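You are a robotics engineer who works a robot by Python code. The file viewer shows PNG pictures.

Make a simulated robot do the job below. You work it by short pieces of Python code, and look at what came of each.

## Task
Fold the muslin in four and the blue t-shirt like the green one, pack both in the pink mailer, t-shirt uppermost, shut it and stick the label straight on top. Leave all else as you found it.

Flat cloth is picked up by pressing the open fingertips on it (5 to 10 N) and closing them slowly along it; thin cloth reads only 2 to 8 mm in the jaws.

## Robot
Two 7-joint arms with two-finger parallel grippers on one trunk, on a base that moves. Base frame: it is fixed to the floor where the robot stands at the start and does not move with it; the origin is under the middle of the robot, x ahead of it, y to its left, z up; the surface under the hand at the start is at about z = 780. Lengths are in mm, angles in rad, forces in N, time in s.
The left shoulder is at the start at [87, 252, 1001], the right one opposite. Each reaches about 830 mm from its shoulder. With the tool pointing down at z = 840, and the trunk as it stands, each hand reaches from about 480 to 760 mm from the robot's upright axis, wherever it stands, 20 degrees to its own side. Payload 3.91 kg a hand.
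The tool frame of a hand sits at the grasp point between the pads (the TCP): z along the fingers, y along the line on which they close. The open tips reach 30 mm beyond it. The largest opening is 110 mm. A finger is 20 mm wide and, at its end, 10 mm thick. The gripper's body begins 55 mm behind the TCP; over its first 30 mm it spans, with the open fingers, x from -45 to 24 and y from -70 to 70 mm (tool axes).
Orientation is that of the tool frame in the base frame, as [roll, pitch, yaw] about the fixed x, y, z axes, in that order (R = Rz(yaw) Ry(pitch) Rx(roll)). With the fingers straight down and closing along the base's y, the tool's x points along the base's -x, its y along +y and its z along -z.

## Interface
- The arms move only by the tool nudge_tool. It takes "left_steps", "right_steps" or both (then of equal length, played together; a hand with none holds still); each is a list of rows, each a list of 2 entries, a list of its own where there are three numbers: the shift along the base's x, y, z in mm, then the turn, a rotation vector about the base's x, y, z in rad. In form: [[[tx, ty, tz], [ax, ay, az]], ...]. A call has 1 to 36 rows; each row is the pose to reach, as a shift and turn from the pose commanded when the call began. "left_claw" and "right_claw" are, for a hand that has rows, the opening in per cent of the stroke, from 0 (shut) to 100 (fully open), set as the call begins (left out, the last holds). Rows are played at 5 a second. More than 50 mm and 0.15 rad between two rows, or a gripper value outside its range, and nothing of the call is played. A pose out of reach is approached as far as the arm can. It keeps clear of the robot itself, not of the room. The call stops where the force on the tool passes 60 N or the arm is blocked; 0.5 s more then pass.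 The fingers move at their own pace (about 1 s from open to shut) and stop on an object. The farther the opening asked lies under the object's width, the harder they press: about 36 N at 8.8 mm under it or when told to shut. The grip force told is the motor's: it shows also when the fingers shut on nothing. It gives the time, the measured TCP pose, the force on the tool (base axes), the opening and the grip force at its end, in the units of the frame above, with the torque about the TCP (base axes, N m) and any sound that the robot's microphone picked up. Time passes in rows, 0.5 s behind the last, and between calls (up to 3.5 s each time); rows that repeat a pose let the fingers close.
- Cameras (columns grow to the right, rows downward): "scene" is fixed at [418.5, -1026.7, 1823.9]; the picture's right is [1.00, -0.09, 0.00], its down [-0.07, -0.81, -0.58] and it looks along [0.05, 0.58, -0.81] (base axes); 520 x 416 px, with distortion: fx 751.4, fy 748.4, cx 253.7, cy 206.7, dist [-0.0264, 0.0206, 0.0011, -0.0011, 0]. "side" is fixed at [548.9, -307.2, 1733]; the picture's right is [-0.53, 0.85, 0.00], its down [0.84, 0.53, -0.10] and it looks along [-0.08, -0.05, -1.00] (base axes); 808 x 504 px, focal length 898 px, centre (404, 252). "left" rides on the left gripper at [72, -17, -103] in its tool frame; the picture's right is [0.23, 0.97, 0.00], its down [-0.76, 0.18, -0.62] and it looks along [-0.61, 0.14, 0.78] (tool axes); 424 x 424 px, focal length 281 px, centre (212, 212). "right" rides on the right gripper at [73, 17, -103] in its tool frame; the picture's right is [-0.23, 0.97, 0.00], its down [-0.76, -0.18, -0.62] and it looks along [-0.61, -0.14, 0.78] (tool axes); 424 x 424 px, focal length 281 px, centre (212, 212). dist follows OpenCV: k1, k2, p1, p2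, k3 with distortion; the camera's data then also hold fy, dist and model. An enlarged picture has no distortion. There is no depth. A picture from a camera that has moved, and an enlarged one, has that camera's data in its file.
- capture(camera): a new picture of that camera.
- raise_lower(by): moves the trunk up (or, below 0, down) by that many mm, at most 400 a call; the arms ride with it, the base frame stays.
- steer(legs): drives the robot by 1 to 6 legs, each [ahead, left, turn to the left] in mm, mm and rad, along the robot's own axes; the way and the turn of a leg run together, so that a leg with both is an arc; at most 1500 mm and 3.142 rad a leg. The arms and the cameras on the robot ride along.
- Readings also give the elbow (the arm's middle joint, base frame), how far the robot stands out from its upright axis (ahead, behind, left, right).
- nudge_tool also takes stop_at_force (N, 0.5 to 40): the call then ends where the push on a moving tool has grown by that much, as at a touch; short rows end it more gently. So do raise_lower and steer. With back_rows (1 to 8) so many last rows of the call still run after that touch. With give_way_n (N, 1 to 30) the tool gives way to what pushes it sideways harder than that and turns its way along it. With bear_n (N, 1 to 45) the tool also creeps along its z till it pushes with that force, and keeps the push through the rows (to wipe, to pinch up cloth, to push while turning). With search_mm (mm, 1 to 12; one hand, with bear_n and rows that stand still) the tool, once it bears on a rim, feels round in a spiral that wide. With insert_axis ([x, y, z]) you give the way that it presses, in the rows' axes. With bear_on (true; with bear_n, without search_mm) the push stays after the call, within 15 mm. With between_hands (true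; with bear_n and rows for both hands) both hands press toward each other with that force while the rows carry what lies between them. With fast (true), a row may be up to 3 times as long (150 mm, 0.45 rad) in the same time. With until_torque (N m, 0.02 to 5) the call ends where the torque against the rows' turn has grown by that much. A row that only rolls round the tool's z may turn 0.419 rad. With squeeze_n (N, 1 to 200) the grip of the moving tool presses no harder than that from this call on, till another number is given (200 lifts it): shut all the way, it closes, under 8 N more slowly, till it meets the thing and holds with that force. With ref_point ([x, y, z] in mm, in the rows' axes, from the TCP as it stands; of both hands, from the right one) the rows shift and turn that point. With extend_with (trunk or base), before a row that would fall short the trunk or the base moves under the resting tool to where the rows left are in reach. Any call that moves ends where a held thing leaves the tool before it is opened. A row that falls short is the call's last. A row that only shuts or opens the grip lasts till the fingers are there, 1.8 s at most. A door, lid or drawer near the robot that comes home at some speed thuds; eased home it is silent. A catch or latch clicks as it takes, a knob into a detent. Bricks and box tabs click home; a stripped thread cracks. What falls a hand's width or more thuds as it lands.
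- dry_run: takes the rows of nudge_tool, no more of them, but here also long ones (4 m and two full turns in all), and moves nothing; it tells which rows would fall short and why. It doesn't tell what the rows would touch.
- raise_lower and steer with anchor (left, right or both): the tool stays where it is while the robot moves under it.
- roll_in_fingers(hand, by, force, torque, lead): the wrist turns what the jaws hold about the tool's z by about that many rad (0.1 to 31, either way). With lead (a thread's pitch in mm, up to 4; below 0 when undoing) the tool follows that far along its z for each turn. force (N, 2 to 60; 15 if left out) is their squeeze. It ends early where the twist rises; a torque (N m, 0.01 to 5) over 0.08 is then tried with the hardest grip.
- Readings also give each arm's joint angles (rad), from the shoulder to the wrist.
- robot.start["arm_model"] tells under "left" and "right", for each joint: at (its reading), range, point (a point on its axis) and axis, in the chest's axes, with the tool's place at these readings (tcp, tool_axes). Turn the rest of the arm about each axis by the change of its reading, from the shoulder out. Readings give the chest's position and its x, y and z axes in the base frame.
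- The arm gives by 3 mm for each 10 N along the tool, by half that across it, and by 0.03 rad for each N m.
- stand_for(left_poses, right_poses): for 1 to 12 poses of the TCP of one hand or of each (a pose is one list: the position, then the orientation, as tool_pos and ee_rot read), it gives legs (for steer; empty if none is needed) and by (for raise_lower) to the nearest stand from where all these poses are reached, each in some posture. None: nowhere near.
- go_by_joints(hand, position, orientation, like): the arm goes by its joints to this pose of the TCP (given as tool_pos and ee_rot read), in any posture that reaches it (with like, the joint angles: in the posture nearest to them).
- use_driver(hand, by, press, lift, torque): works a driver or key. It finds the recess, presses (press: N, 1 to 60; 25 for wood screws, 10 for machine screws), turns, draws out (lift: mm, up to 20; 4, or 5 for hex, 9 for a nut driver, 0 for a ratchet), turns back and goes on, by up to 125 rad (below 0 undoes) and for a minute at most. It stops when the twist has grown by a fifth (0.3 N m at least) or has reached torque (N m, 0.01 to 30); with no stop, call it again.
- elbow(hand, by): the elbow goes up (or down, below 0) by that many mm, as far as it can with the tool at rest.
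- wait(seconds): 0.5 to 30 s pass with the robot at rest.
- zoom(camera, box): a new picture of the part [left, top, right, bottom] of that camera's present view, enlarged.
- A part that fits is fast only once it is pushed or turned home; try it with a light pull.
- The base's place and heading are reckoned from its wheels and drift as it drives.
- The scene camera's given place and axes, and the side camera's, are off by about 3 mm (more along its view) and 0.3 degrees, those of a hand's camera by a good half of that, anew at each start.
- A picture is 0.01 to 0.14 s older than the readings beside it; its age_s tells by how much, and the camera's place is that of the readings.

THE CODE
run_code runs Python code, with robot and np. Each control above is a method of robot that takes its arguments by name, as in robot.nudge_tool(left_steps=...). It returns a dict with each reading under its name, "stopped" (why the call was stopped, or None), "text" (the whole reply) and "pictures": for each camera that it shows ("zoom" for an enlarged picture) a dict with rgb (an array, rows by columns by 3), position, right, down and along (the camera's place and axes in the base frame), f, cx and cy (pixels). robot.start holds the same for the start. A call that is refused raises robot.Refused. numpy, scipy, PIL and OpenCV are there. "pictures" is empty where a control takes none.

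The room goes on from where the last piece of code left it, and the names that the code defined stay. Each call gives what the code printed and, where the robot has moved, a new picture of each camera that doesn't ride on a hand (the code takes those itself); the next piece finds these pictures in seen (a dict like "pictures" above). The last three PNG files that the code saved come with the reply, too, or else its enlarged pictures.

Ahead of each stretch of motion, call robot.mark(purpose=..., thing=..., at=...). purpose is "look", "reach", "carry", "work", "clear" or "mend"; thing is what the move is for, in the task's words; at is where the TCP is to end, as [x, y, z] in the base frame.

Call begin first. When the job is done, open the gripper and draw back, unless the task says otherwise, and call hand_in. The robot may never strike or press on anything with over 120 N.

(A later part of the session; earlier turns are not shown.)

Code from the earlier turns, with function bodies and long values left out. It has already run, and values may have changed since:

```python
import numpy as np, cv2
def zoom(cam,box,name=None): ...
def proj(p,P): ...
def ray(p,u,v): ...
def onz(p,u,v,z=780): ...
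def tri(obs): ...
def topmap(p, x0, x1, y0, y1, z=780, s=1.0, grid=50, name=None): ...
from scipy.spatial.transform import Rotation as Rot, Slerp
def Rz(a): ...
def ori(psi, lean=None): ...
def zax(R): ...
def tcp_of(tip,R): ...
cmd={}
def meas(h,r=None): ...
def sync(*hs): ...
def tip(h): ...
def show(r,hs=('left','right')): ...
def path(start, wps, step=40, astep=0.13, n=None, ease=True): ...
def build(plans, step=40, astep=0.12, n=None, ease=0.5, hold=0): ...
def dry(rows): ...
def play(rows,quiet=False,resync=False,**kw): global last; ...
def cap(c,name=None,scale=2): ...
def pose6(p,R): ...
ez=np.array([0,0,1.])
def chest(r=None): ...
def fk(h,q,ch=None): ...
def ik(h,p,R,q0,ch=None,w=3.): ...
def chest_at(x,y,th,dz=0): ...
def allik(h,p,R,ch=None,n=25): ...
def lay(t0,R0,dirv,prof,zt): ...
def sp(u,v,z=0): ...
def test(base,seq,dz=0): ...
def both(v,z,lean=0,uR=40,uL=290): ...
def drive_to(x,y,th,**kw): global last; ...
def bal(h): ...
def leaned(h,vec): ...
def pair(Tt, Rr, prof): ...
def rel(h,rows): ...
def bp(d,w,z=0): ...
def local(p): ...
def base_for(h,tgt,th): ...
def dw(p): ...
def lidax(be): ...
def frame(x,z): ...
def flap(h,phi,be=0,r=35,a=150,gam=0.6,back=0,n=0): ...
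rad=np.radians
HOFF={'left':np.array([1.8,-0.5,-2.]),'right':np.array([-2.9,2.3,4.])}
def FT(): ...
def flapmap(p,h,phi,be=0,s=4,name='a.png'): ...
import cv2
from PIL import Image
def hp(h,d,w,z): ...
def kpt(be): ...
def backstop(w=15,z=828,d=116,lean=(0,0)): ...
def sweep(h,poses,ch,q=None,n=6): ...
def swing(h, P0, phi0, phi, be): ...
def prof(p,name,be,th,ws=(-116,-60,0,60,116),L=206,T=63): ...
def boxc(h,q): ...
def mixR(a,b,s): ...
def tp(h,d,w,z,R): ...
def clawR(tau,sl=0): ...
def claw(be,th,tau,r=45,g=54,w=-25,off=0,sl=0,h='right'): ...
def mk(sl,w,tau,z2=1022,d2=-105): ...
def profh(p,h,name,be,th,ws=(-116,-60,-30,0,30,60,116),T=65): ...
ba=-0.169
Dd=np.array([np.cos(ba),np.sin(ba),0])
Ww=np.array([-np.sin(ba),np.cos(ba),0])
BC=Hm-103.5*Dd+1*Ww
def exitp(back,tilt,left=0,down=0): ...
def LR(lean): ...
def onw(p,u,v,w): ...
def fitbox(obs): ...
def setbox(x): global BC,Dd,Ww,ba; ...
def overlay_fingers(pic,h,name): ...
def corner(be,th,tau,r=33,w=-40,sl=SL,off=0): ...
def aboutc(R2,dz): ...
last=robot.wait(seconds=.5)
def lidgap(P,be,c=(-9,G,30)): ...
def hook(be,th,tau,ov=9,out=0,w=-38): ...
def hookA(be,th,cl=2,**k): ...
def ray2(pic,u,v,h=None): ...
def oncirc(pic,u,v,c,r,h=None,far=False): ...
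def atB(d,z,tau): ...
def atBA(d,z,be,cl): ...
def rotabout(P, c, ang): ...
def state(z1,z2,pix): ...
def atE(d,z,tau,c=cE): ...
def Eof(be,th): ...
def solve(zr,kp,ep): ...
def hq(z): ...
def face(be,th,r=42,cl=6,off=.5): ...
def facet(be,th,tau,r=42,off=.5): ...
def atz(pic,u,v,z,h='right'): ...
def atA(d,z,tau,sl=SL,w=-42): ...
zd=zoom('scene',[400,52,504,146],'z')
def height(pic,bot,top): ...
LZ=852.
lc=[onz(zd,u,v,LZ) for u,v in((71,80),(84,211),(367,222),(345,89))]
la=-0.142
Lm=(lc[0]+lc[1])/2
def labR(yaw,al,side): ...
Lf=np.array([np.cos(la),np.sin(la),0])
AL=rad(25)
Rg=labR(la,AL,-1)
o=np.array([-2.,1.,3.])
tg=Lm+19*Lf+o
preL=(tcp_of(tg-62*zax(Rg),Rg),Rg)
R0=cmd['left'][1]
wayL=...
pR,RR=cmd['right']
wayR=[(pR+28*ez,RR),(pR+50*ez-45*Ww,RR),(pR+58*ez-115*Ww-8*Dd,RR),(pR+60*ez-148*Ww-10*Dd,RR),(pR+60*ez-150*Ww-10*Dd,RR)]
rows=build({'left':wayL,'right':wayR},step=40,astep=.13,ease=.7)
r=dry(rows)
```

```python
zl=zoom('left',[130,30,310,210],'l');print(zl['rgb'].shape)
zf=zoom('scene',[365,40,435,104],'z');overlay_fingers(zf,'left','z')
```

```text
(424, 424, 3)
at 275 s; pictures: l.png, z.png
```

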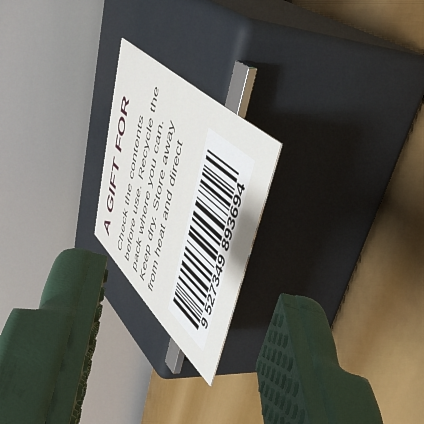

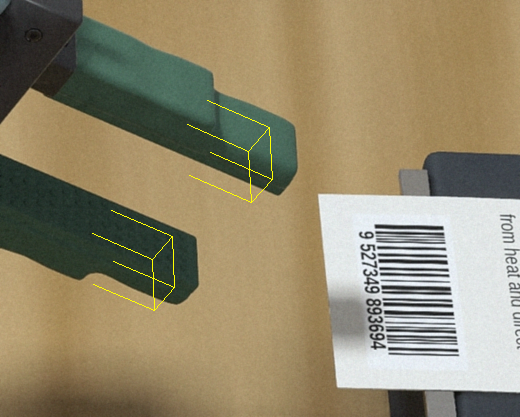

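```python
from scipy.optimize import least_squares
px=[(282,143),(123,38),(95,235),(211,387)];loc=[(0,-37.8),(113.8,-37.8),(113.8,37.8),(0,37.8)]
def f(x,tilt=True):
    R=Rot.from_euler('xyz',[x[4],x[5],x[3]]) if tilt else Rz(x[3])
    return np.concatenate([proj(zl,x[:3]+R.apply([a,b,0]))[0]-np.array(p) for (a,b),p in zip(loc,px)])
s=least_squares(f,[*Lm,la,0,0]);print(s.x.round(3).tolist(),s.fun)
s2=least_squares(lambda x:f(x,False),[*Lm,la]);print(s2.x.round(3).tolist(),s2.fun)
LmH=s2.x[:3];laH=s2.x[3];LfH=np.array([np.cos(laH),np.sin(laH),0])
for u,v in((247,66),(257,68),(235,62),(178,372)): print('bar',(onz(zl,u,v,LmH[2])-LmH)@LfH)
P=meas('left');M=P[1].as_matrix()
for x in(10,-10):
    for y in(18.5,-18.5): print(x,y,proj(zl,P[0]+M@np.array([x,y,30])))
```

```text
[782.432, -77.656, 848.137, -0.14, 0.003, 0.005] [ 0.1 -0.1 -0.1  0.2  0.1 -0.3 -0.1  0.1]
[782.866, -77.51, 847.654, -0.14] [ 0.3  0.4 -1.1  0.2 -0.2 -0.5  0.8 -0.3]
bar 25.13549851941725
bar 20.09259701261047
bar 31.67534541873519
bar 21.74680888244213
10 18.5 [[281.4 296.2]]
10 -18.5 [[116.9 260.8]]
-10 18.5 [[255.8 369.4]]
-10 -18.5 [[103.4 339.3]]
at 275 s; pictures: none, as the robot has not moved
```

```python
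LmH=np.array([782.6,-77.6,848.]);laH=-0.140;LfH=np.array([np.cos(laH),np.sin(laH),0])
Rg=labR(laH,AL,-1);tg=LmH+18*LfH+.3*ez;gL=(tcp_of(tg,Rg),Rg)
rows=build({'left':[(gL[0]-22*zax(Rg),Rg),gL]},n=6,ease=.8)
robot.mark(purpose='reach',thing='label',at=[float(v) for v in gL[0]])
play(rows);FT();print(tip('left')-tg)
zl=zoom('left',[100,30,320,250],'l')
```

```text
t 276.4 stopped: None
  left tcp [775.2 -76.6 860.8] tip [801.9 -81.  847.8] F [-0.2  0.1  0.6] gap 37.0 grip 0.0 elbow [318.9, 16.9, 1035.0] q [2.38, 0.7, -2.21, 1.01, -2.07, 0.18, -0.59]
   left joints allow a turn about the tool's z of: [3.316, -5.061]
left F(d,w,z) [-0.2  0.   0.6] T [-0.01, 0.07, -0.04] gap 37.0
right F(d,w,z) [-0.   0.4  0.1] T [-0.05, 0.03, -0.01] gap 109.8
[ 1.5 -0.9 -0.5]
at 276 s; pictures: scene, side, l.png
```

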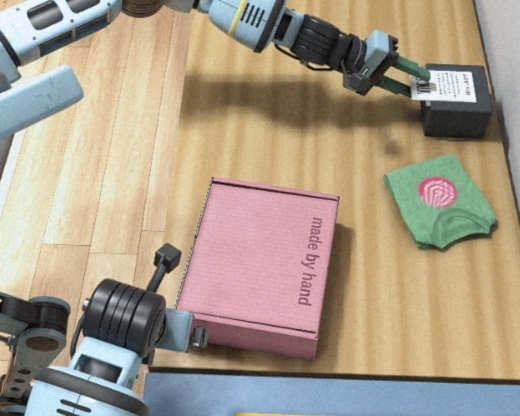

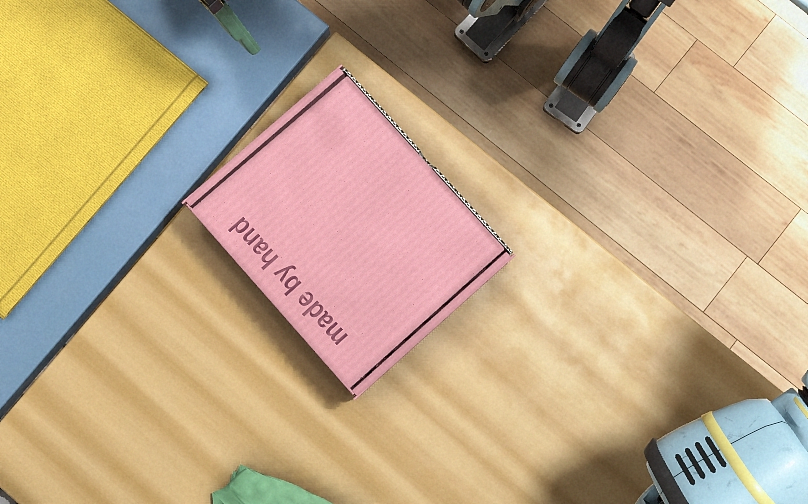

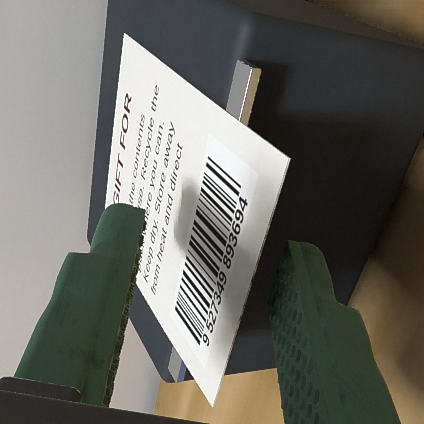

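```python
px=[(290,158),(124,34),(214,406)];loc=[(0,-37.8),(113.8,-37.8),(0,37.8)]
s2=least_squares(lambda x:f(x,False),[*LmH,laH]);print(s2.x.round(3).tolist(),s2.fun)
t=tip('left');dd=t-s2.x[:3];print('depth',dd@LfH,'dz',dd[2],'lat',np.cross(LfH,dd)[2])
adj=(18.5-dd@LfH)*LfH+(0.5-dd[2])*ez;print(adj)
if np.linalg.norm(adj)<4:
    robot.mark(purpose='reach',thing='label',at=[float(v) for v in gL[0]+adj])
    play({'left':[(gL[0]+adj,Rg)]*2},left_claw=0,squeeze_n=30);FT()
    zl=zoom('left',[100,30,320,250],'l');zf=zoom('scene',[385,50,495,140],'z')
```

```text
[783.9, -76.906, 846.587, -0.14] [-0.4 -0.1  0.4 -0.2  0.3  0.2]
depth 18.38529962066591 dz 1.2398982744327895 lat -1.537215436473415
[ 0.1 -0.  -0.7]
t 281.7 stopped: None
  left tcp [776.5 -76.2 866.2] tip [803.4 -80.7 853.7] F [0.5 0.7 8.2] gap 0.3 grip 13.5 elbow [318.1, 20.0, 1030.0] q [2.36, 0.71, -2.15, 1.01, -2.08, 0.19, -0.62]
   left joints allow a turn about the tool's z of: [3.316, -5.061]
left F(d,w,z) [0.3 0.8 8.2] T [-0.15, -0.27, -0.02] gap 0.3
right F(d,w,z) [0.2 0.4 0.1] T [-0.04, 0.04, 0.0] gap 109.8
at 282 s; pictures: scene, side, l.png, z.png
```

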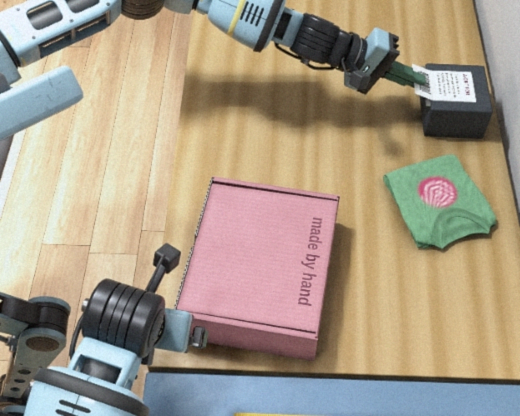

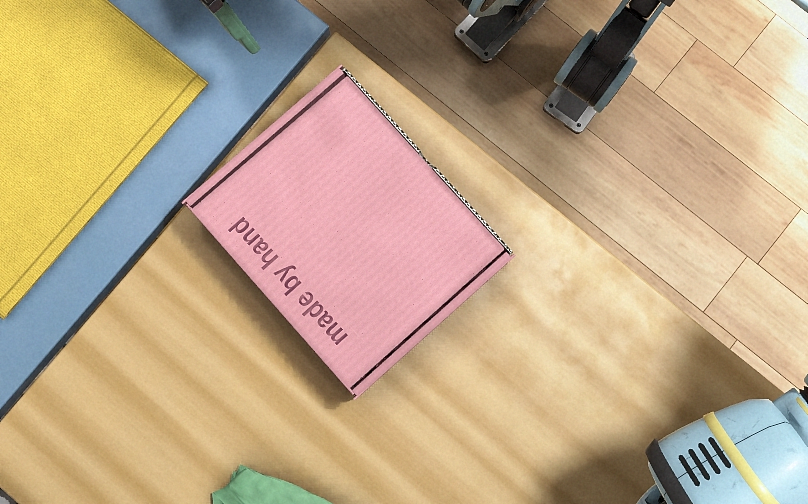

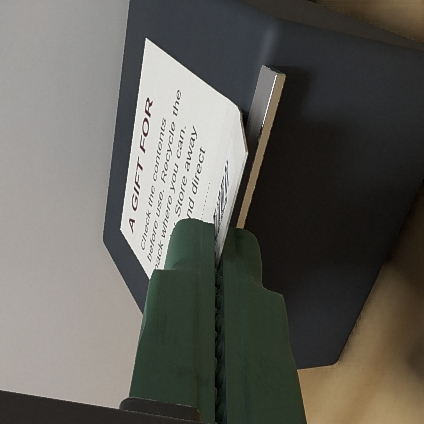

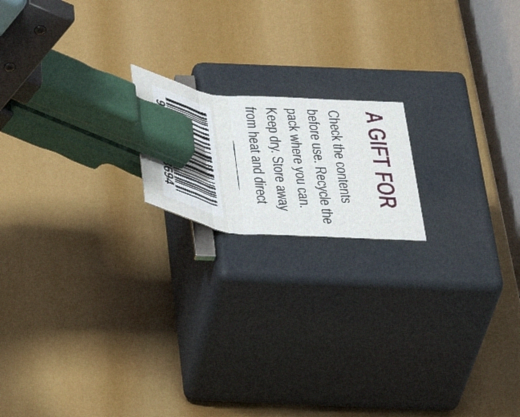

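```python
print(last['text'][:420])
t0=gL[0]+adj+30*zax(Rg)
def pk(a,b,al): R=labR(laH,rad(al),-1);return (tcp_of(t0+a*LfH+b*ez,R),R)
wayL=[pk(2,10,25),pk(6,25,26),pk(12,45,27),pk(19,65,28),pk(21,86,29)]
rows=build({'left':wayL},n=12,ease=.4);r=dry(rows)
if 'every row' in r['text']:
    robot.mark(purpose='work',thing='label',at=[float(v) for v in wayL[-1][0]])
    play(rows,left_claw=0,squeeze_n=200,stop_at_force=22);FT()
    pl=cap('left','l');zf=zoom('scene',[375,15,505,145],'z')
```

```text
time_s: 281.7
left_tool_pos: [776.5, -76.2, 866.2]
left_ee_rot: [-2.002, -0.005, -1.733]
left_ft_force: [0.5, 0.7, 8.2]
left_ft_torque: [-0.15, -0.27, -0.02]
left_finger_gap: 0.3
left_grip_force: 13.5
left_joint angles: [2.361, 0.712, -2.15, 1.007, -2.082, 0.188, -0.621]
left_elbow: [318.1, 20.0, 1030.0]
right_tool_pos: [326.7, -574.9, 940.3]
right_ee_rot: [-3.114, -0.401, 1.3]
right_ft_force: [0.3, 0.3, 0.1]
right_f
every row is in reach
t 285.7 stopped: None
  left tcp [793.7 -79.4 942.1] tip [819.5 -82.9 927.3] F [-0.2  0.4  0.5] gap 0.3 grip 12.7 elbow [327.0, -3.1, 1052.8] q [2.42, 0.64, -1.99, 0.83, -1.51, 0.45, -1.27]
   left joints allow a turn about the tool's z of: [1.571, -4.538]
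left F(d,w,z) [-0.3  0.3  0.5] T [-0.03, 0.06, -0.07] gap 0.3
right F(d,w,z) [0.1 0.4 0. ] T [-0.05, 0.04, -0.01] gap 109.8
at 286 s; pictures: scene, side, l.png, z.png
```

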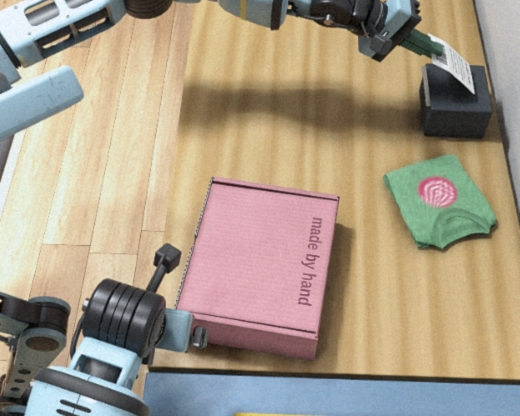

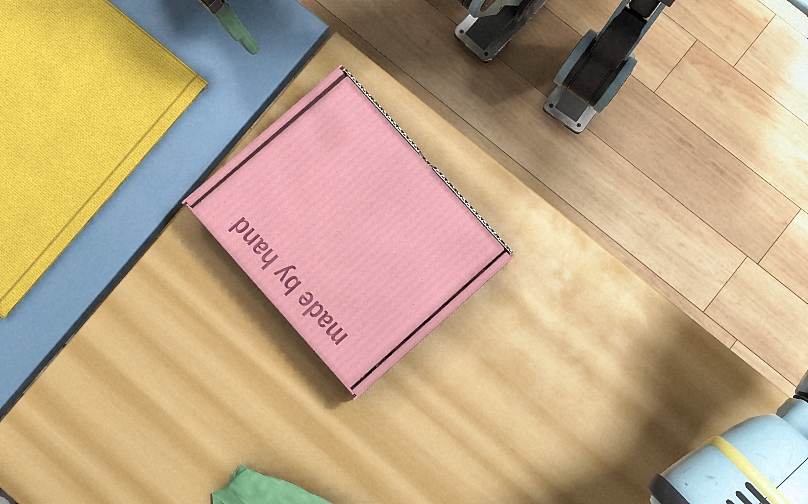

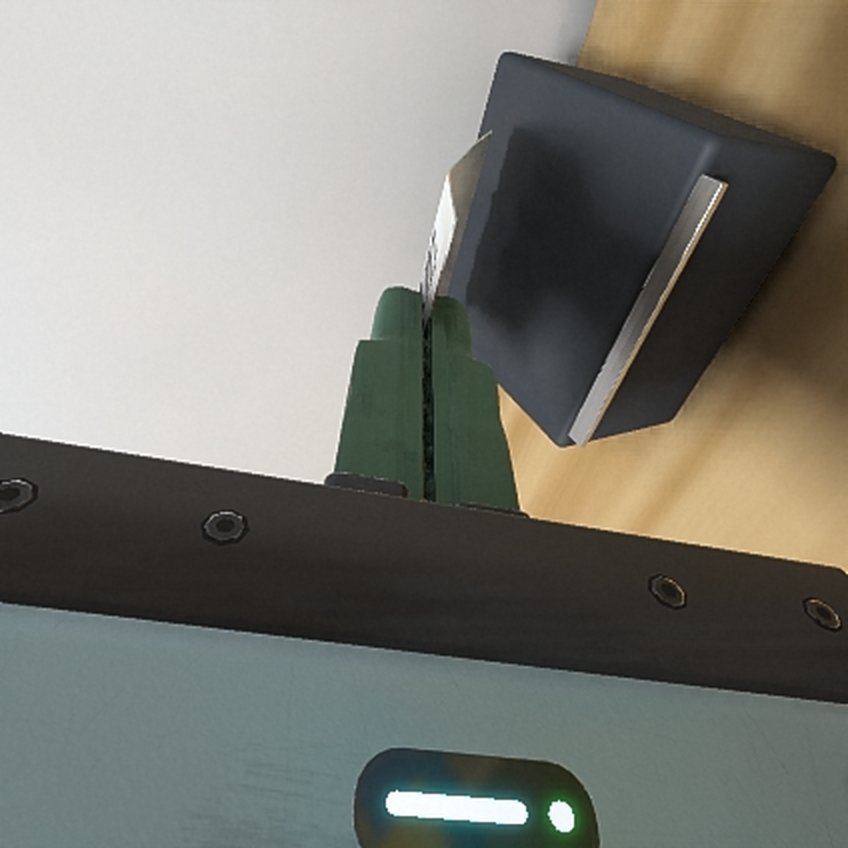

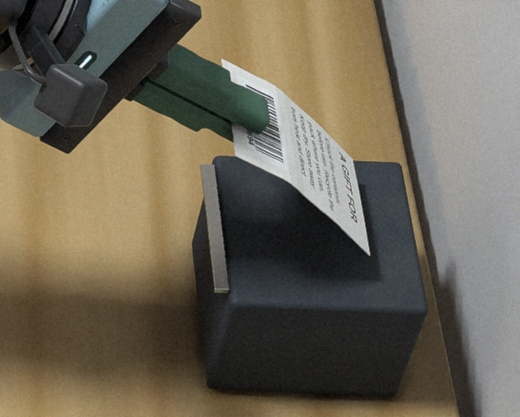

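```python
z2=zoom('side',[160,50,540,410],'z2')
def lidmap(p,name,z=847,s=3.2,ext=(125,150)):
    D=np.arange(ext[0],-ext[0],-1/s);W=np.arange(ext[1],-ext[1],-1/s)
    P=BC+D[:,None,None]*Dd+W[None,:,None]*Ww+z*ez;q=P-np.array(p['position']);zz=q@np.array(p['along'])
    u=p['cx']+p['f']*(q@np.array(p['right']))/zz;v=p['cy']+p['f']*(q@np.array(p['down']))/zz
    im=cv2.remap(np.ascontiguousarray(p['rgb']),u.astype('f4'),v.astype('f4'),cv2.INTER_CUBIC);raw=im.copy()
    for d in(-105.5,-60,0,60,105.5):
        for w in(-130,-120,-38,0,38,120,130): cv2.circle(im,(int(round((ext[1]-w)*s)),int(round((ext[0]-d)*s))),2,(0,0,255),-1)
    Image.fromarray(im).save(name+'.png');return raw
pd=cap('side','d')
x,res=fitbox([((105.5,-130),onz(pd,182.5,203,847)),((105.5,130),onz(pd,355,397.5,847)),((-105.5,-130),onz(pd,342,65.5,847)),((-105.5,130),onz(pd,513.5,254.5,847))]);print(x.round(4).tolist(),res);setbox(x)
_=lidmap(z2,'a')
def lp(d,z,al,w=-1.5): return tp('left',d,w,z,labR(ba,rad(al),-1))
R0=cmd['left'][1];t0=cmd['left'][0]+30*zax(R0);hov=lp(-24,928,27)
wayL=[(tcp_of(t0+[-25,0,18],R0),R0),(tcp_of([690,-170,955],R0),R0),(tcp_of([530,-335,950],hov[1]),hov[1]),hov]
rows=build({'left':wayL},step=38,ease=.8);print(len(rows['left']));dry(rows)
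dry({'left':wayL+[lp(-24,906,25),lp(-38,878,25),lp(-44,857,25),lp(-70,868,25),lp(-100,900,25)]})
```

```text
[484.0122, -413.9462, -0.2781] [-0.6 -0.6  0.8  0.7 -0.1 -1.3 -0.   1.1]
19
every row is in reach
left hand would fall short: row 9 (row 9: joint 4 at its end (1 is at the shoulder); short by 5.0 mm and 0.0 rad; the last pose is in reach with the trunk moved by 50.0 mm; with extend_with the robot looks for a place from which the rows are in reach)
at 286 s; pictures: scene, side, z2.png, d.png, a.png
```

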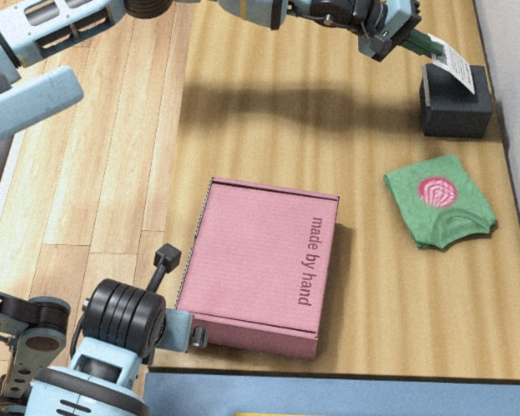

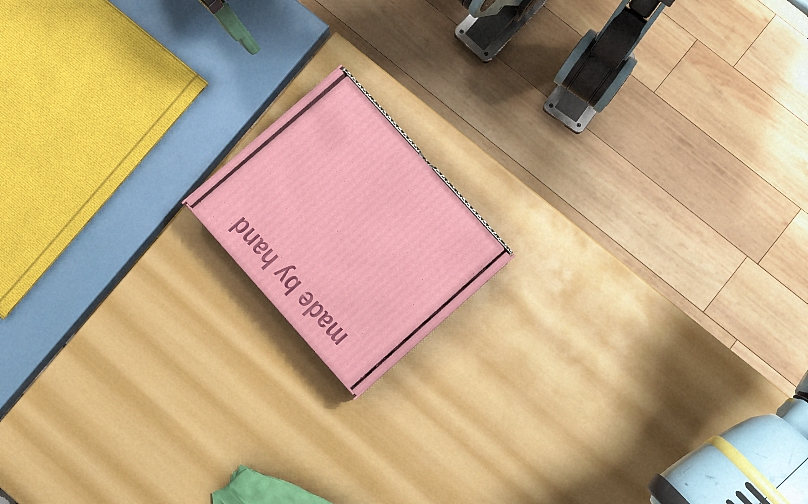

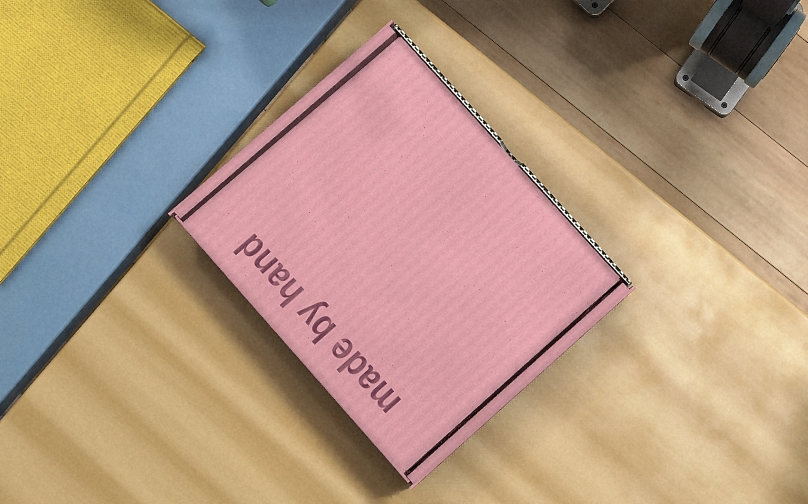

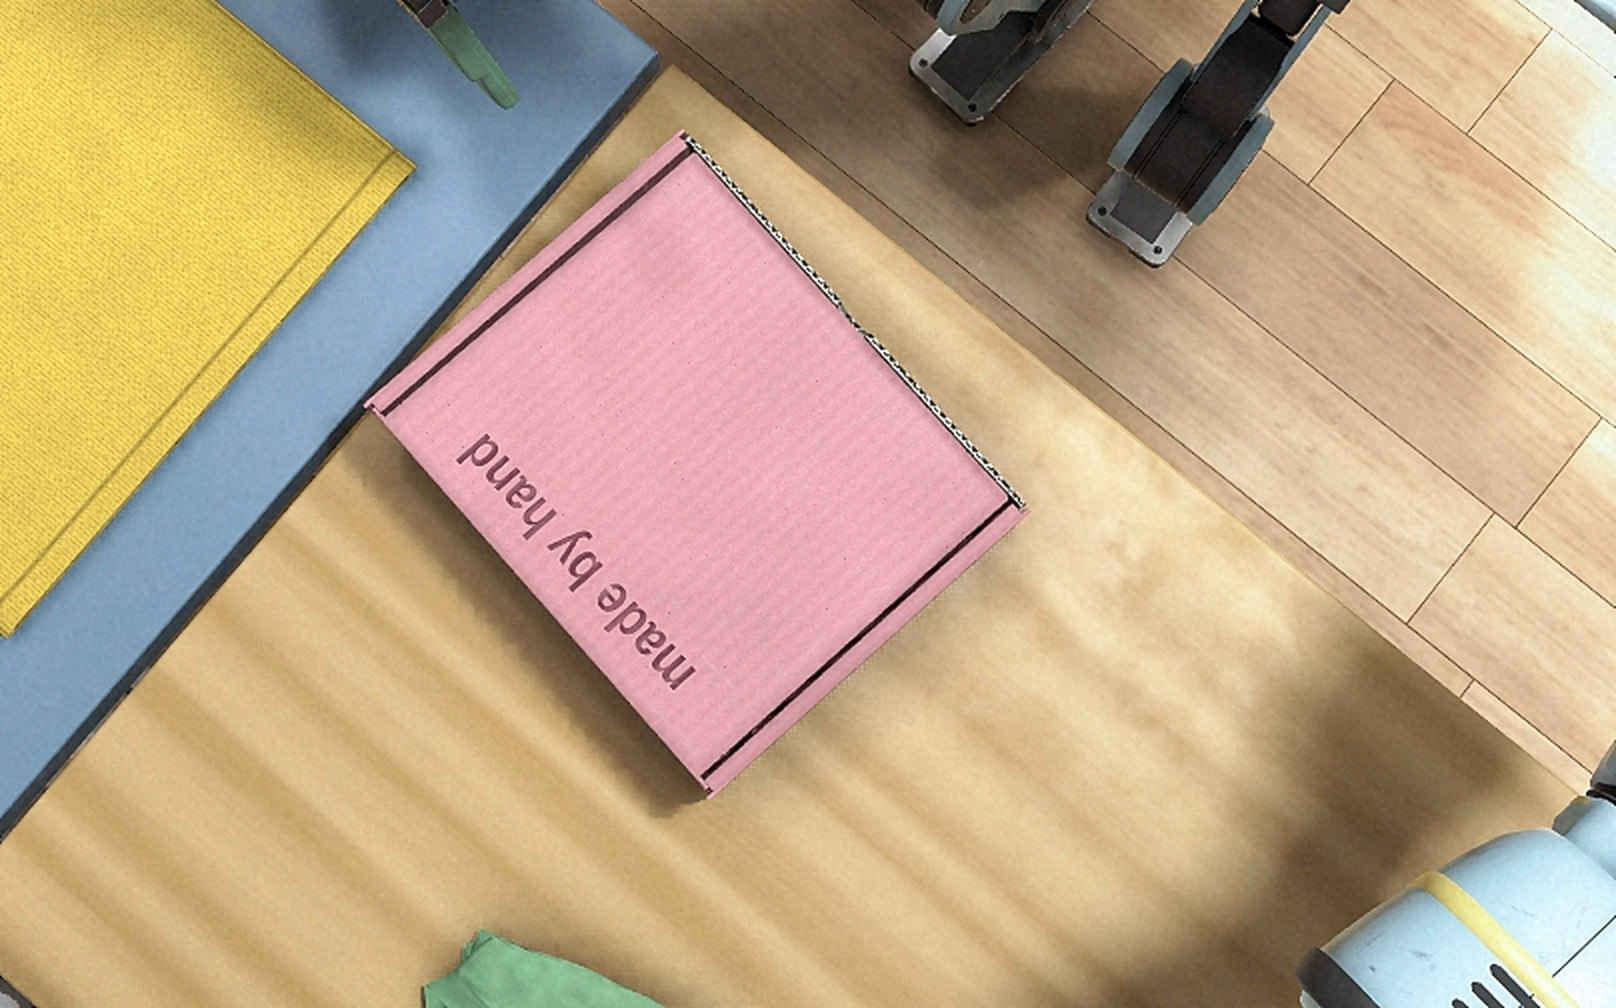

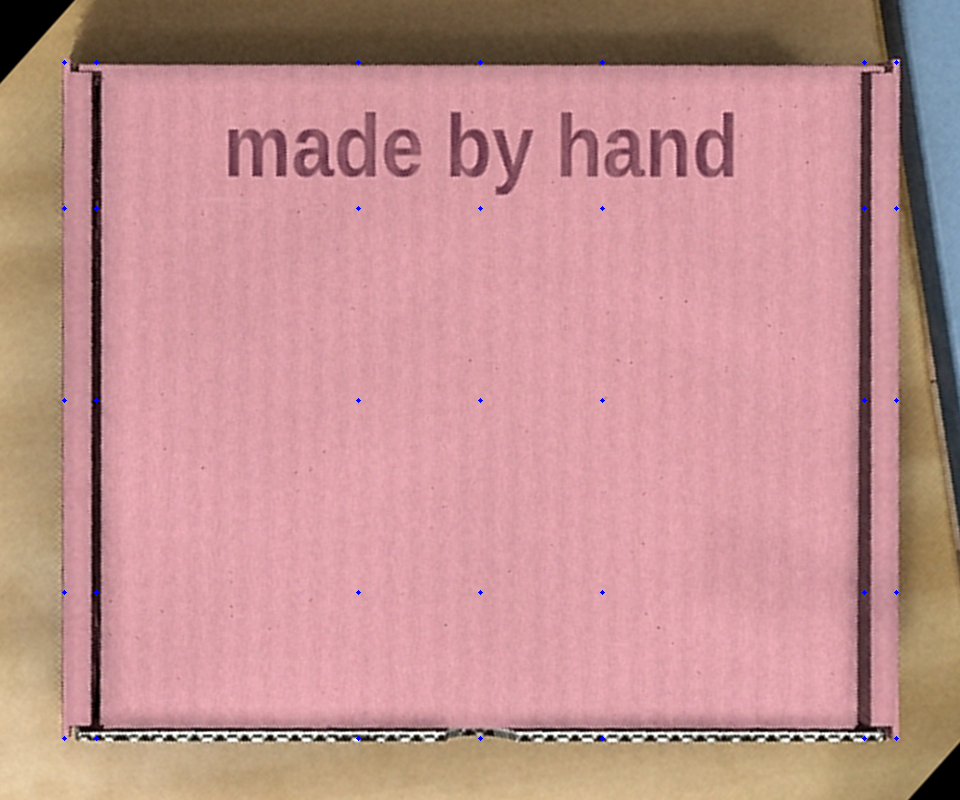

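```python
hov=lp(-19,928,27);wayL[-1]=hov
rows=build({'left':wayL},step=38,ease=.8)
robot.mark(purpose='carry',thing='label',at=[float(v) for v in lp(-40,857,25)[0]])
play(rows);FT()
z2=zoom('side',[260,130,460,330],'z2');z1=zoom('scene',[190,170,330,300],'z1');pl=cap('left','l')
```

```text
t 289.9 stopped: None
  left tcp [ 438.5 -401.8  943.9] tip [ 464.  -409.3  930. ] F [-0.5  0.2  0.7] gap 0.3 grip 12.8 elbow [332.9, -60.2, 1107.9] q [2.56, 0.46, -1.82, 2.26, -2.46, 1.45, 0.25]
   left joints allow a turn about the tool's z of: [3.491, -3.491]
left F(d,w,z) [-0.5  0.1  0.7] T [0.0, 0.07, -0.03] gap 0.3
right F(d,w,z) [0.1 0.3 0.1] T [-0.04, 0.03, -0.01] gap 109.8
at 290 s; pictures: scene, side, z2.png, z1.png, l.png
```

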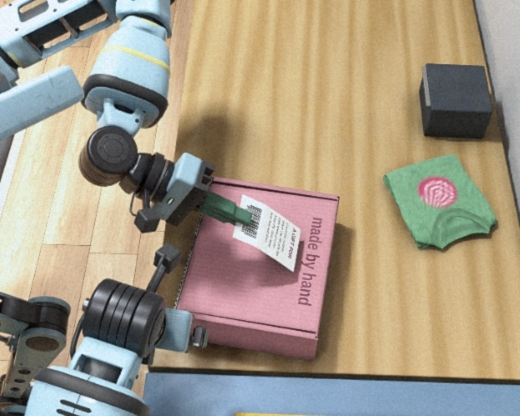

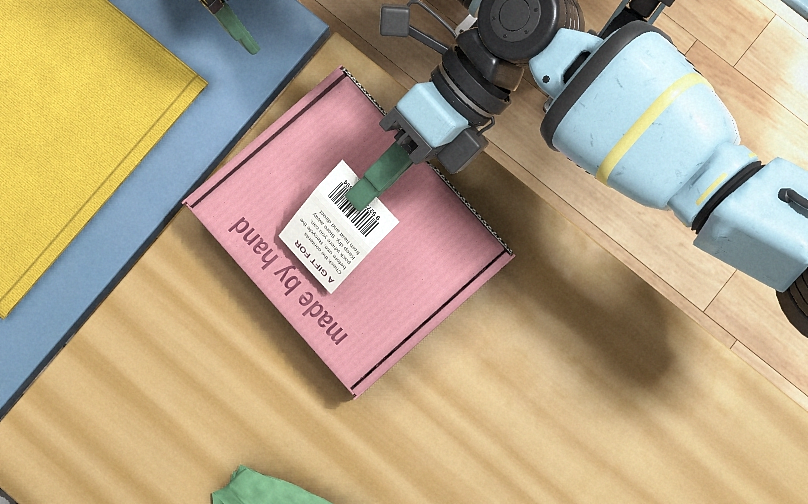

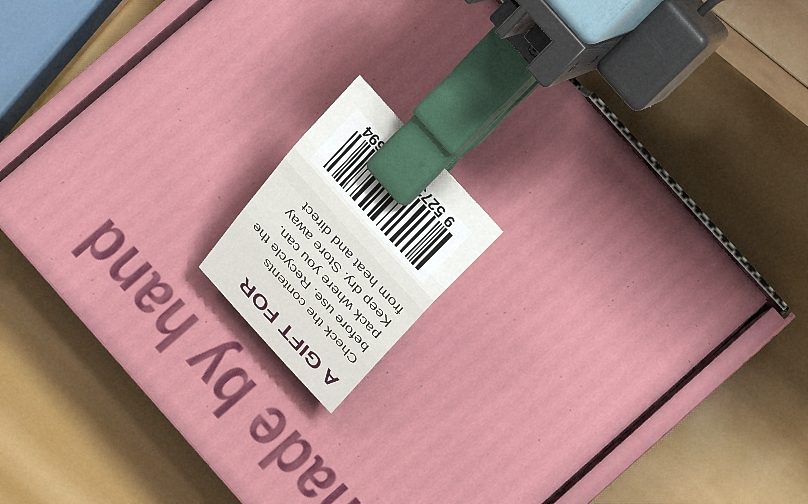

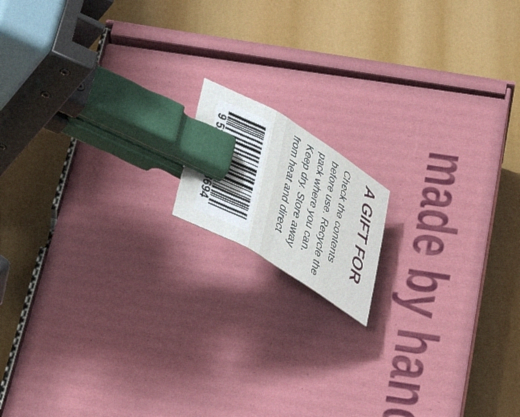

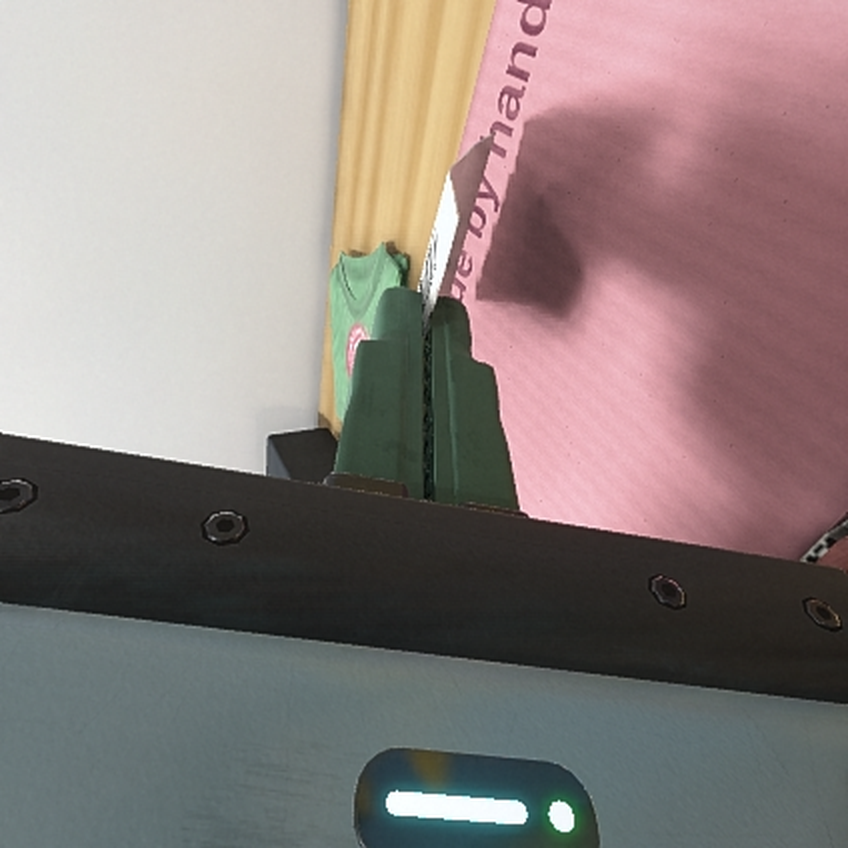

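```python
cs={'nR':((z2,360,75),(z1,173,214)),'nL':((z2,503,232),(z1,205,78)),'fR':((z2,199,268),(z1,367,326)),'fL':((z2,332,413),(z1,390,189)),'hR':((z2,294,148),(z1,247,247)),'hL':((z2,436,301),(z1,276,109))}
Q={}
for k,v in cs.items(): t=tri(list(v));Q[k]=dw(t[0]);print(k,Q[k],np.round(t[1],1))
for a,b in(('nR','nL'),('fR','fL'),('hR','hL')): v=Q[b]-Q[a];print('edge yaw %.2f roll %.2f len %.1f'%(np.degrees(np.arctan2(-v[0],v[1])),np.degrees(np.arctan2(v[2],v[1])),np.linalg.norm(v)))
n=(Q['nR']+Q['nL'])/2;fm=(Q['fR']+Q['fL'])/2;hm=(Q['hR']+Q['hL'])/2;print(n,hm,fm,'axis yaw',np.degrees(np.arctan2((fm-n)[1],(fm-n)[0])),np.linalg.norm(hm-n),np.linalg.norm(fm-hm))
print('tip told',dw(tip('left')))
print('lid z',[ (lambda t:(dw(t[0]),np.round(t[1],1)))(tri(v)) for v in ([(z2,796,317),(z1,108,20)],)])
```

```text
nR [-33.5 -37.9 936. ] [0.9 0.9]
nL [-34.   38.4 935.9] [0.8 0.8]
fR [ 56.6 -36.7 865.4] [0.6 0.6]
fL [ 55.5  39.8 867. ] [0.8 0.8]
hR [  0.3 -37.3 917.8] [0.4 0.4]
hL [ -0.7  39.3 918.9] [0.7 0.7]
edge yaw 0.39 roll -0.08 len 76.3
edge yaw 0.82 roll 1.24 len 76.5
edge yaw 0.71 roll 0.84 len 76.6
[-33.7   0.3 935.9] [ -0.2   1.  918.3] [ 56.1   1.5 866.2] axis yaw 0.7981175285052026 37.91306917812595 76.6902680829066
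tip told [-20.5  -1.  930. ]
lid z [(array([-104.9,  131.3,  845.8]), array([1.1, 1.1]))]
at 290 s; pictures: none, as the robot has not moved
```

```python
off=np.array([-20.5,-1.,930.])-np.array([-17.2,0.65,927.4])   # told - true at the fingertips
YW=ba-rad(0.7)
def lt(d,z,al,w=0.):
    R=labR(YW,rad(al),-1);return (tcp_of(bp(d+off[0],w+off[1],z+off[2]),R),R)
def byh(ang,al):
    h=np.array([54-76.4*np.cos(rad(ang)),846.8+76.4*np.sin(rad(ang))]);return lt(h[0]-19.4*np.cos(rad(al)),h[1]+19.4*np.sin(rad(al)),al)
print('cmd-meas',cmd['left'][0]-meas('left')[0])
wayL=[lt(-19.5,916,27),byh(42.8,27),byh(32,26.5),byh(21,26),byh(10,25.5),byh(1.5,25)]
for P in wayL: print(dw(P[0]+30*zax(P[1])))
rows=build({'left':wayL},n=14,ease=.6);r=dry(rows)
if 'every row' in r['text']:
    robot.mark(purpose='carry',thing='label',at=[float(v) for v in wayL[-1][0]])
    play(rows,stop_at_force=6);FT()
    z2=zoom('side',[240,110,480,350],'z2');_=lidmap(z2,'z2');z1=zoom('scene',[190,190,330,310],'z1');pl=cap('left','l')
```

```text
cmd-meas [-0.   0.3  0.7]
[-22.8  -1.7 918.6]
[-22.6  -1.7 910.1]
[-31.5  -1.7 898.5]
[-38.1  -1.7 885.3]
[-42.   -1.7 871. ]
[-43.3  -1.7 859.6]
every row is in reach
t 293.9 stopped: None
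  left tcp [ 416.1 -396.7  871.3] tip [ 442.  -404.6  858.5] F [-0.5  0.4  0.6] gap 0.3 grip 12.8 elbow [349.0, -74.8, 1063.1] q [2.43, 0.41, -1.96, 2.34, -2.72, 1.55, 0.39]
   left joints allow a turn about the tool's z of: [4.014, -2.967]
left F(d,w,z) [-0.6  0.2  0.6] T [-0.02, 0.06, -0.06] gap 0.3
right F(d,w,z) [-0.   0.4  0.1] T [-0.05, 0.02, -0.02] gap 109.8
at 294 s; pictures: scene, side, z2.png, z1.png, l.png
```

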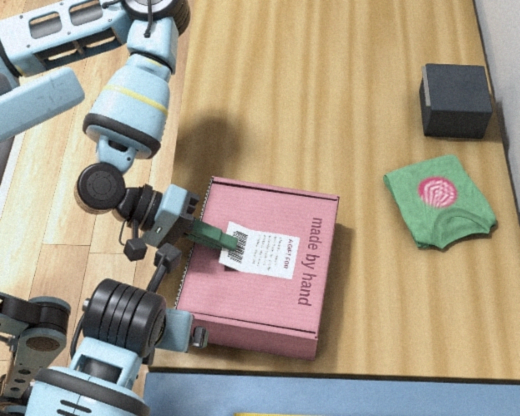

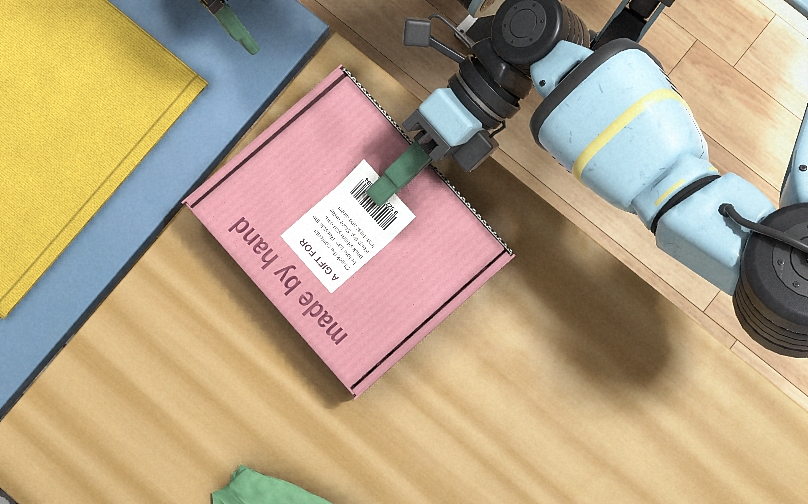

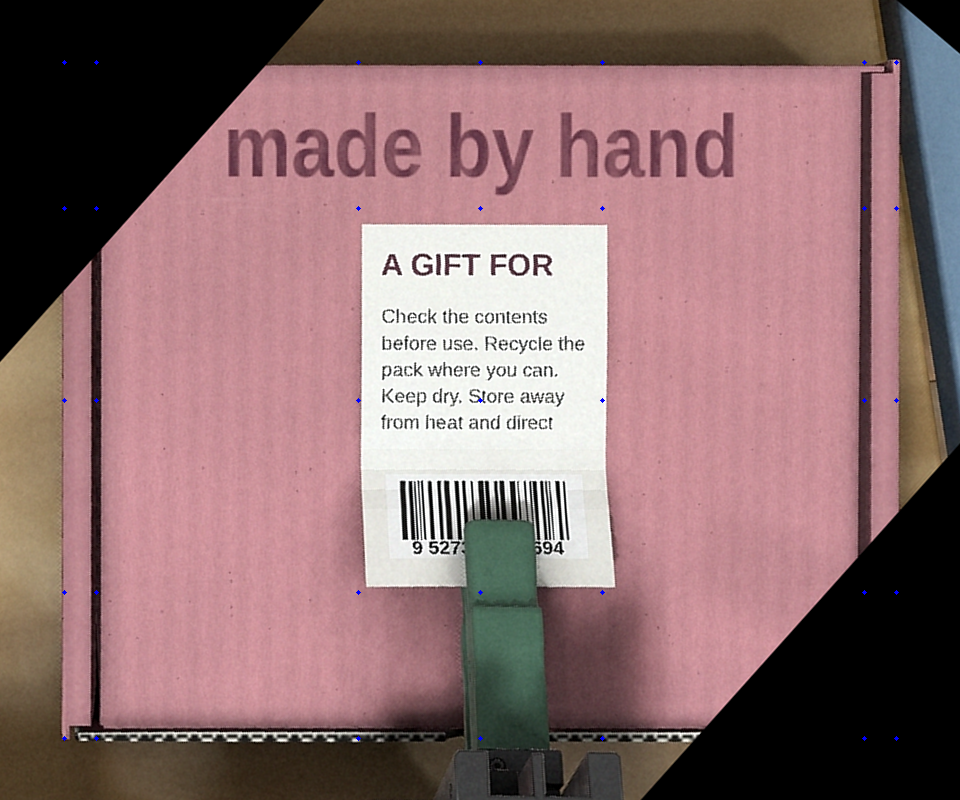

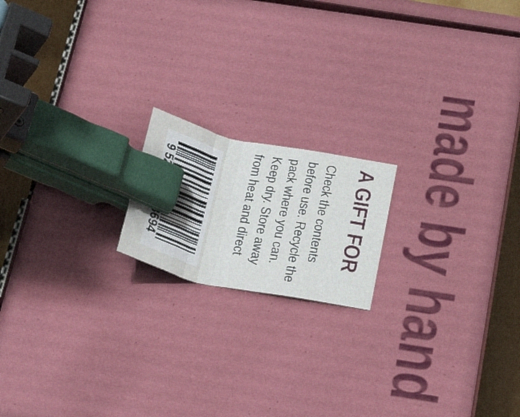

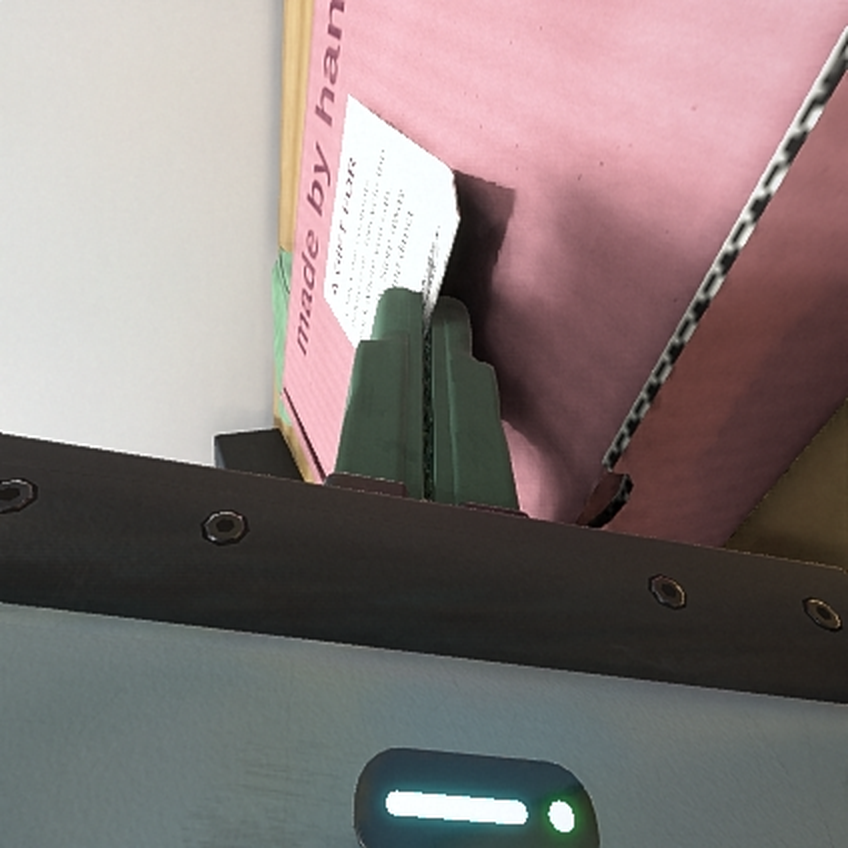

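```python
RV=ori(np.pi+ba);pR,RR=cmd['right']
def rp(d,z,w=-1): return tp('right',d,w,z,RV)
HOFF['right']=(-2.9,-1.0,9.)
wayR=[tp('right',-40,-165,912,mixR(RR,RV,.3)),tp('right',25,-70,905,mixR(RR,RV,.8)),rp(37,880),rp(37,860)]
rows=build({'right':wayR},step=35,astep=.13,ease=.7);print(len(rows['right']));r=dry(rows)
if 'every row' in r['text']:
    robot.mark(purpose='reach',thing='label',at=[float(v) for v in rp(37,847)[0]])
    play(rows,right_claw=36,squeeze_n=200)
    robot.mark(purpose='work',thing='label',at=[float(v) for v in rp(37,847)[0]])
    play({'right':[rp(37,z) for z in(856,852,849,846,843,841,839)]},stop_at_force=12);FT();print(boxc('right',tip('right')))
    pr=cap('right','r');z1=zoom('scene',[190,190,330,310],'z1')
```

```text
20
every row is in reach
t 298.3 stopped: None
  right tcp [ 516.9 -424.9  896.4] tip [ 517.  -424.2  866.4] F [0.3 0.6 0.2] gap 39.8 grip 0.0 elbow [291.0, -639.9, 1060.0] q [2.38, -0.04, -1.61, 0.93, -1.38, 1.62, 1.14]
   right joints allow a turn about the tool's z of: [1.92, -4.014]
t 300.0 stopped: stopped in row 6 (right hand): the force on the tool changed by as much as was asked; the commanded pose now lies on the row's line, as far along as the tool got
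  right tcp [ 516.6 -424.9  887.7] tip [ 516.8 -424.3  857.7] F [0.5 0.7 1.8] gap 39.8 grip 0.1 elbow [292.1, -640.9, 1055.1] q [2.36, -0.04, -1.62, 0.94, -1.4, 1.61, 1.15]
   right joints allow a turn about the tool's z of: [1.92, -4.014] | stopped in row 6 (right hand): the force on the tool changed by as much as was asked; the commanded pose now lies on the row's line, as far along as the tool got
left F(d,w,z) [-0.4  0.4  0.7] T [-0.05, 0.09, -0.08] gap 0.3
right F(d,w,z) [0.3 0.8 1.8] T [-0.13, 0.04, -0.02] gap 39.8
[ 37.3   0.1 848.7]
at 300 s; pictures: scene, side, r.png, z1.png
```

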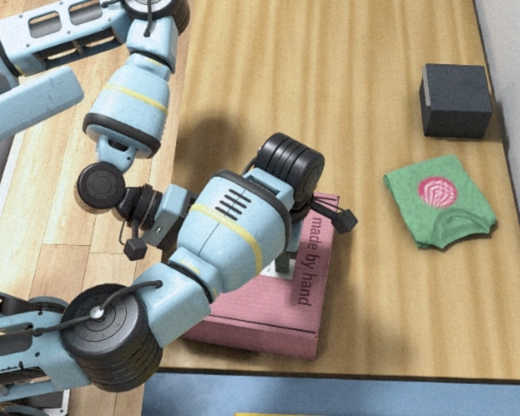

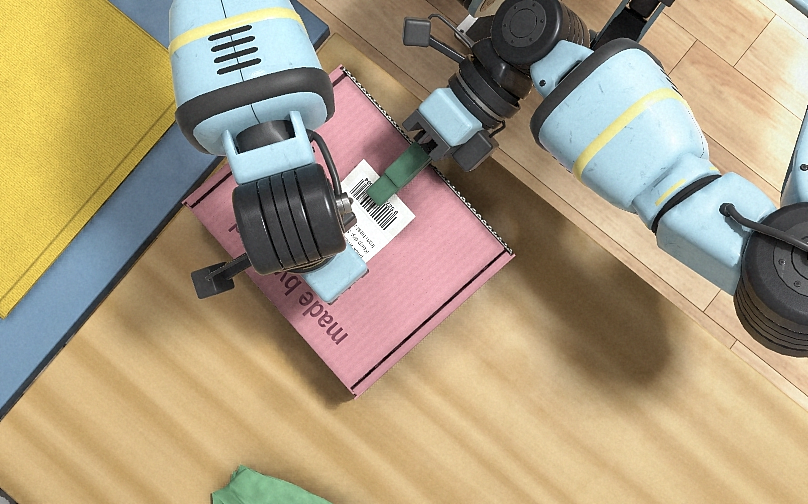

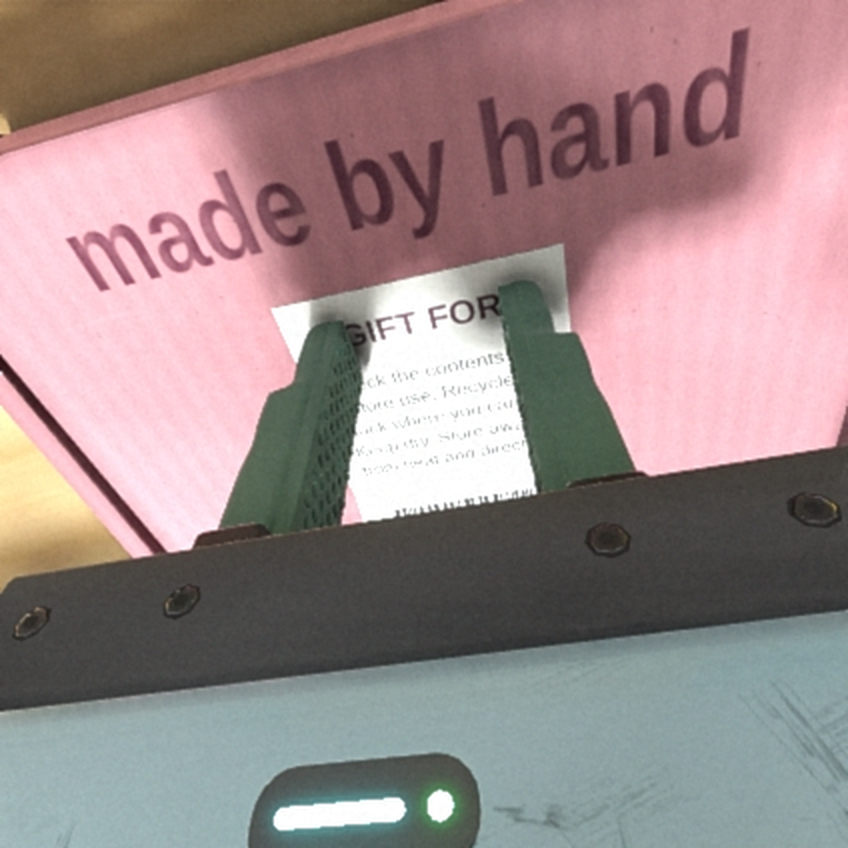

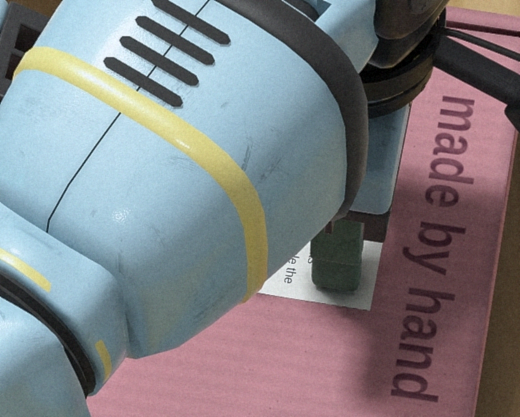

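```python
pL,RL=cmd['left'];pR,RR=cmd['right']
wayL=[(pL+3*ez-1*Dd,RL),(pL+3.5*ez-12*Dd,RL),(pL+10*ez-28*Dd,RL),tp('left',-72,45,898,labR(ba,rad(34),-1)),tp('left',-45,150,925,labR(ba,rad(46),-1)),tp('left',-25,225,935,labR(ba,rad(52),-1))]
r1=build({'left':wayL[:3]},n=5,ease=.5)['left'];c=cmd['left'];cmd['left']=r1[-1];r2=build({'left':wayL[3:]},step=32,ease=.5)['left'];cmd['left']=c
rows={'left':[wayL[0]]+r1[1:]+r2};rows['right']=[(pR-2.3*ez,RR)]*len(rows['left']);print(len(rows['left']));r=dry(rows)
if 'every row' in r['text']:
    robot.mark(purpose='clear',thing='label',at=[float(v) for v in wayL[-1][0]])
    play(rows,left_claw=9);FT()
    z2=zoom('side',[240,110,480,350],'z2');_=lidmap(z2,'z2')
```

```text
13
every row is in reach
t 303.2 stopped: None
  left tcp [ 503.4 -184.9  961.4] tip [ 520.9 -190.1  937.6] F [-0.3  0.6  0.5] gap 10.2 grip 0.0 elbow [235.1, 110.0, 1069.9] q [2.59, 1.07, -1.69, 2.06, -1.79, 1.25, -0.67]
  right tcp [ 516.3 -424.8  887.6] tip [ 516.5 -424.2  857.6] F [0.  1.1 6.2] gap 39.8 grip 0.0 elbow [292.1, -640.9, 1055.1] q [2.36, -0.04, -1.62, 0.94, -1.4, 1.61, 1.15]
   left joints allow a turn about the tool's z of: [2.269, -3.665] | right joints allow a turn about the tool's z of: [1.92, -4.014]
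left F(d,w,z) [-0.5  0.5  0.5] T [-0.05, 0.01, -0.05] gap 10.2
right F(d,w,z) [-0.3  1.1  6.2] T [-0.21, 0.03, -0.03] gap 39.8
at 303 s; pictures: scene, side, z2.png
```

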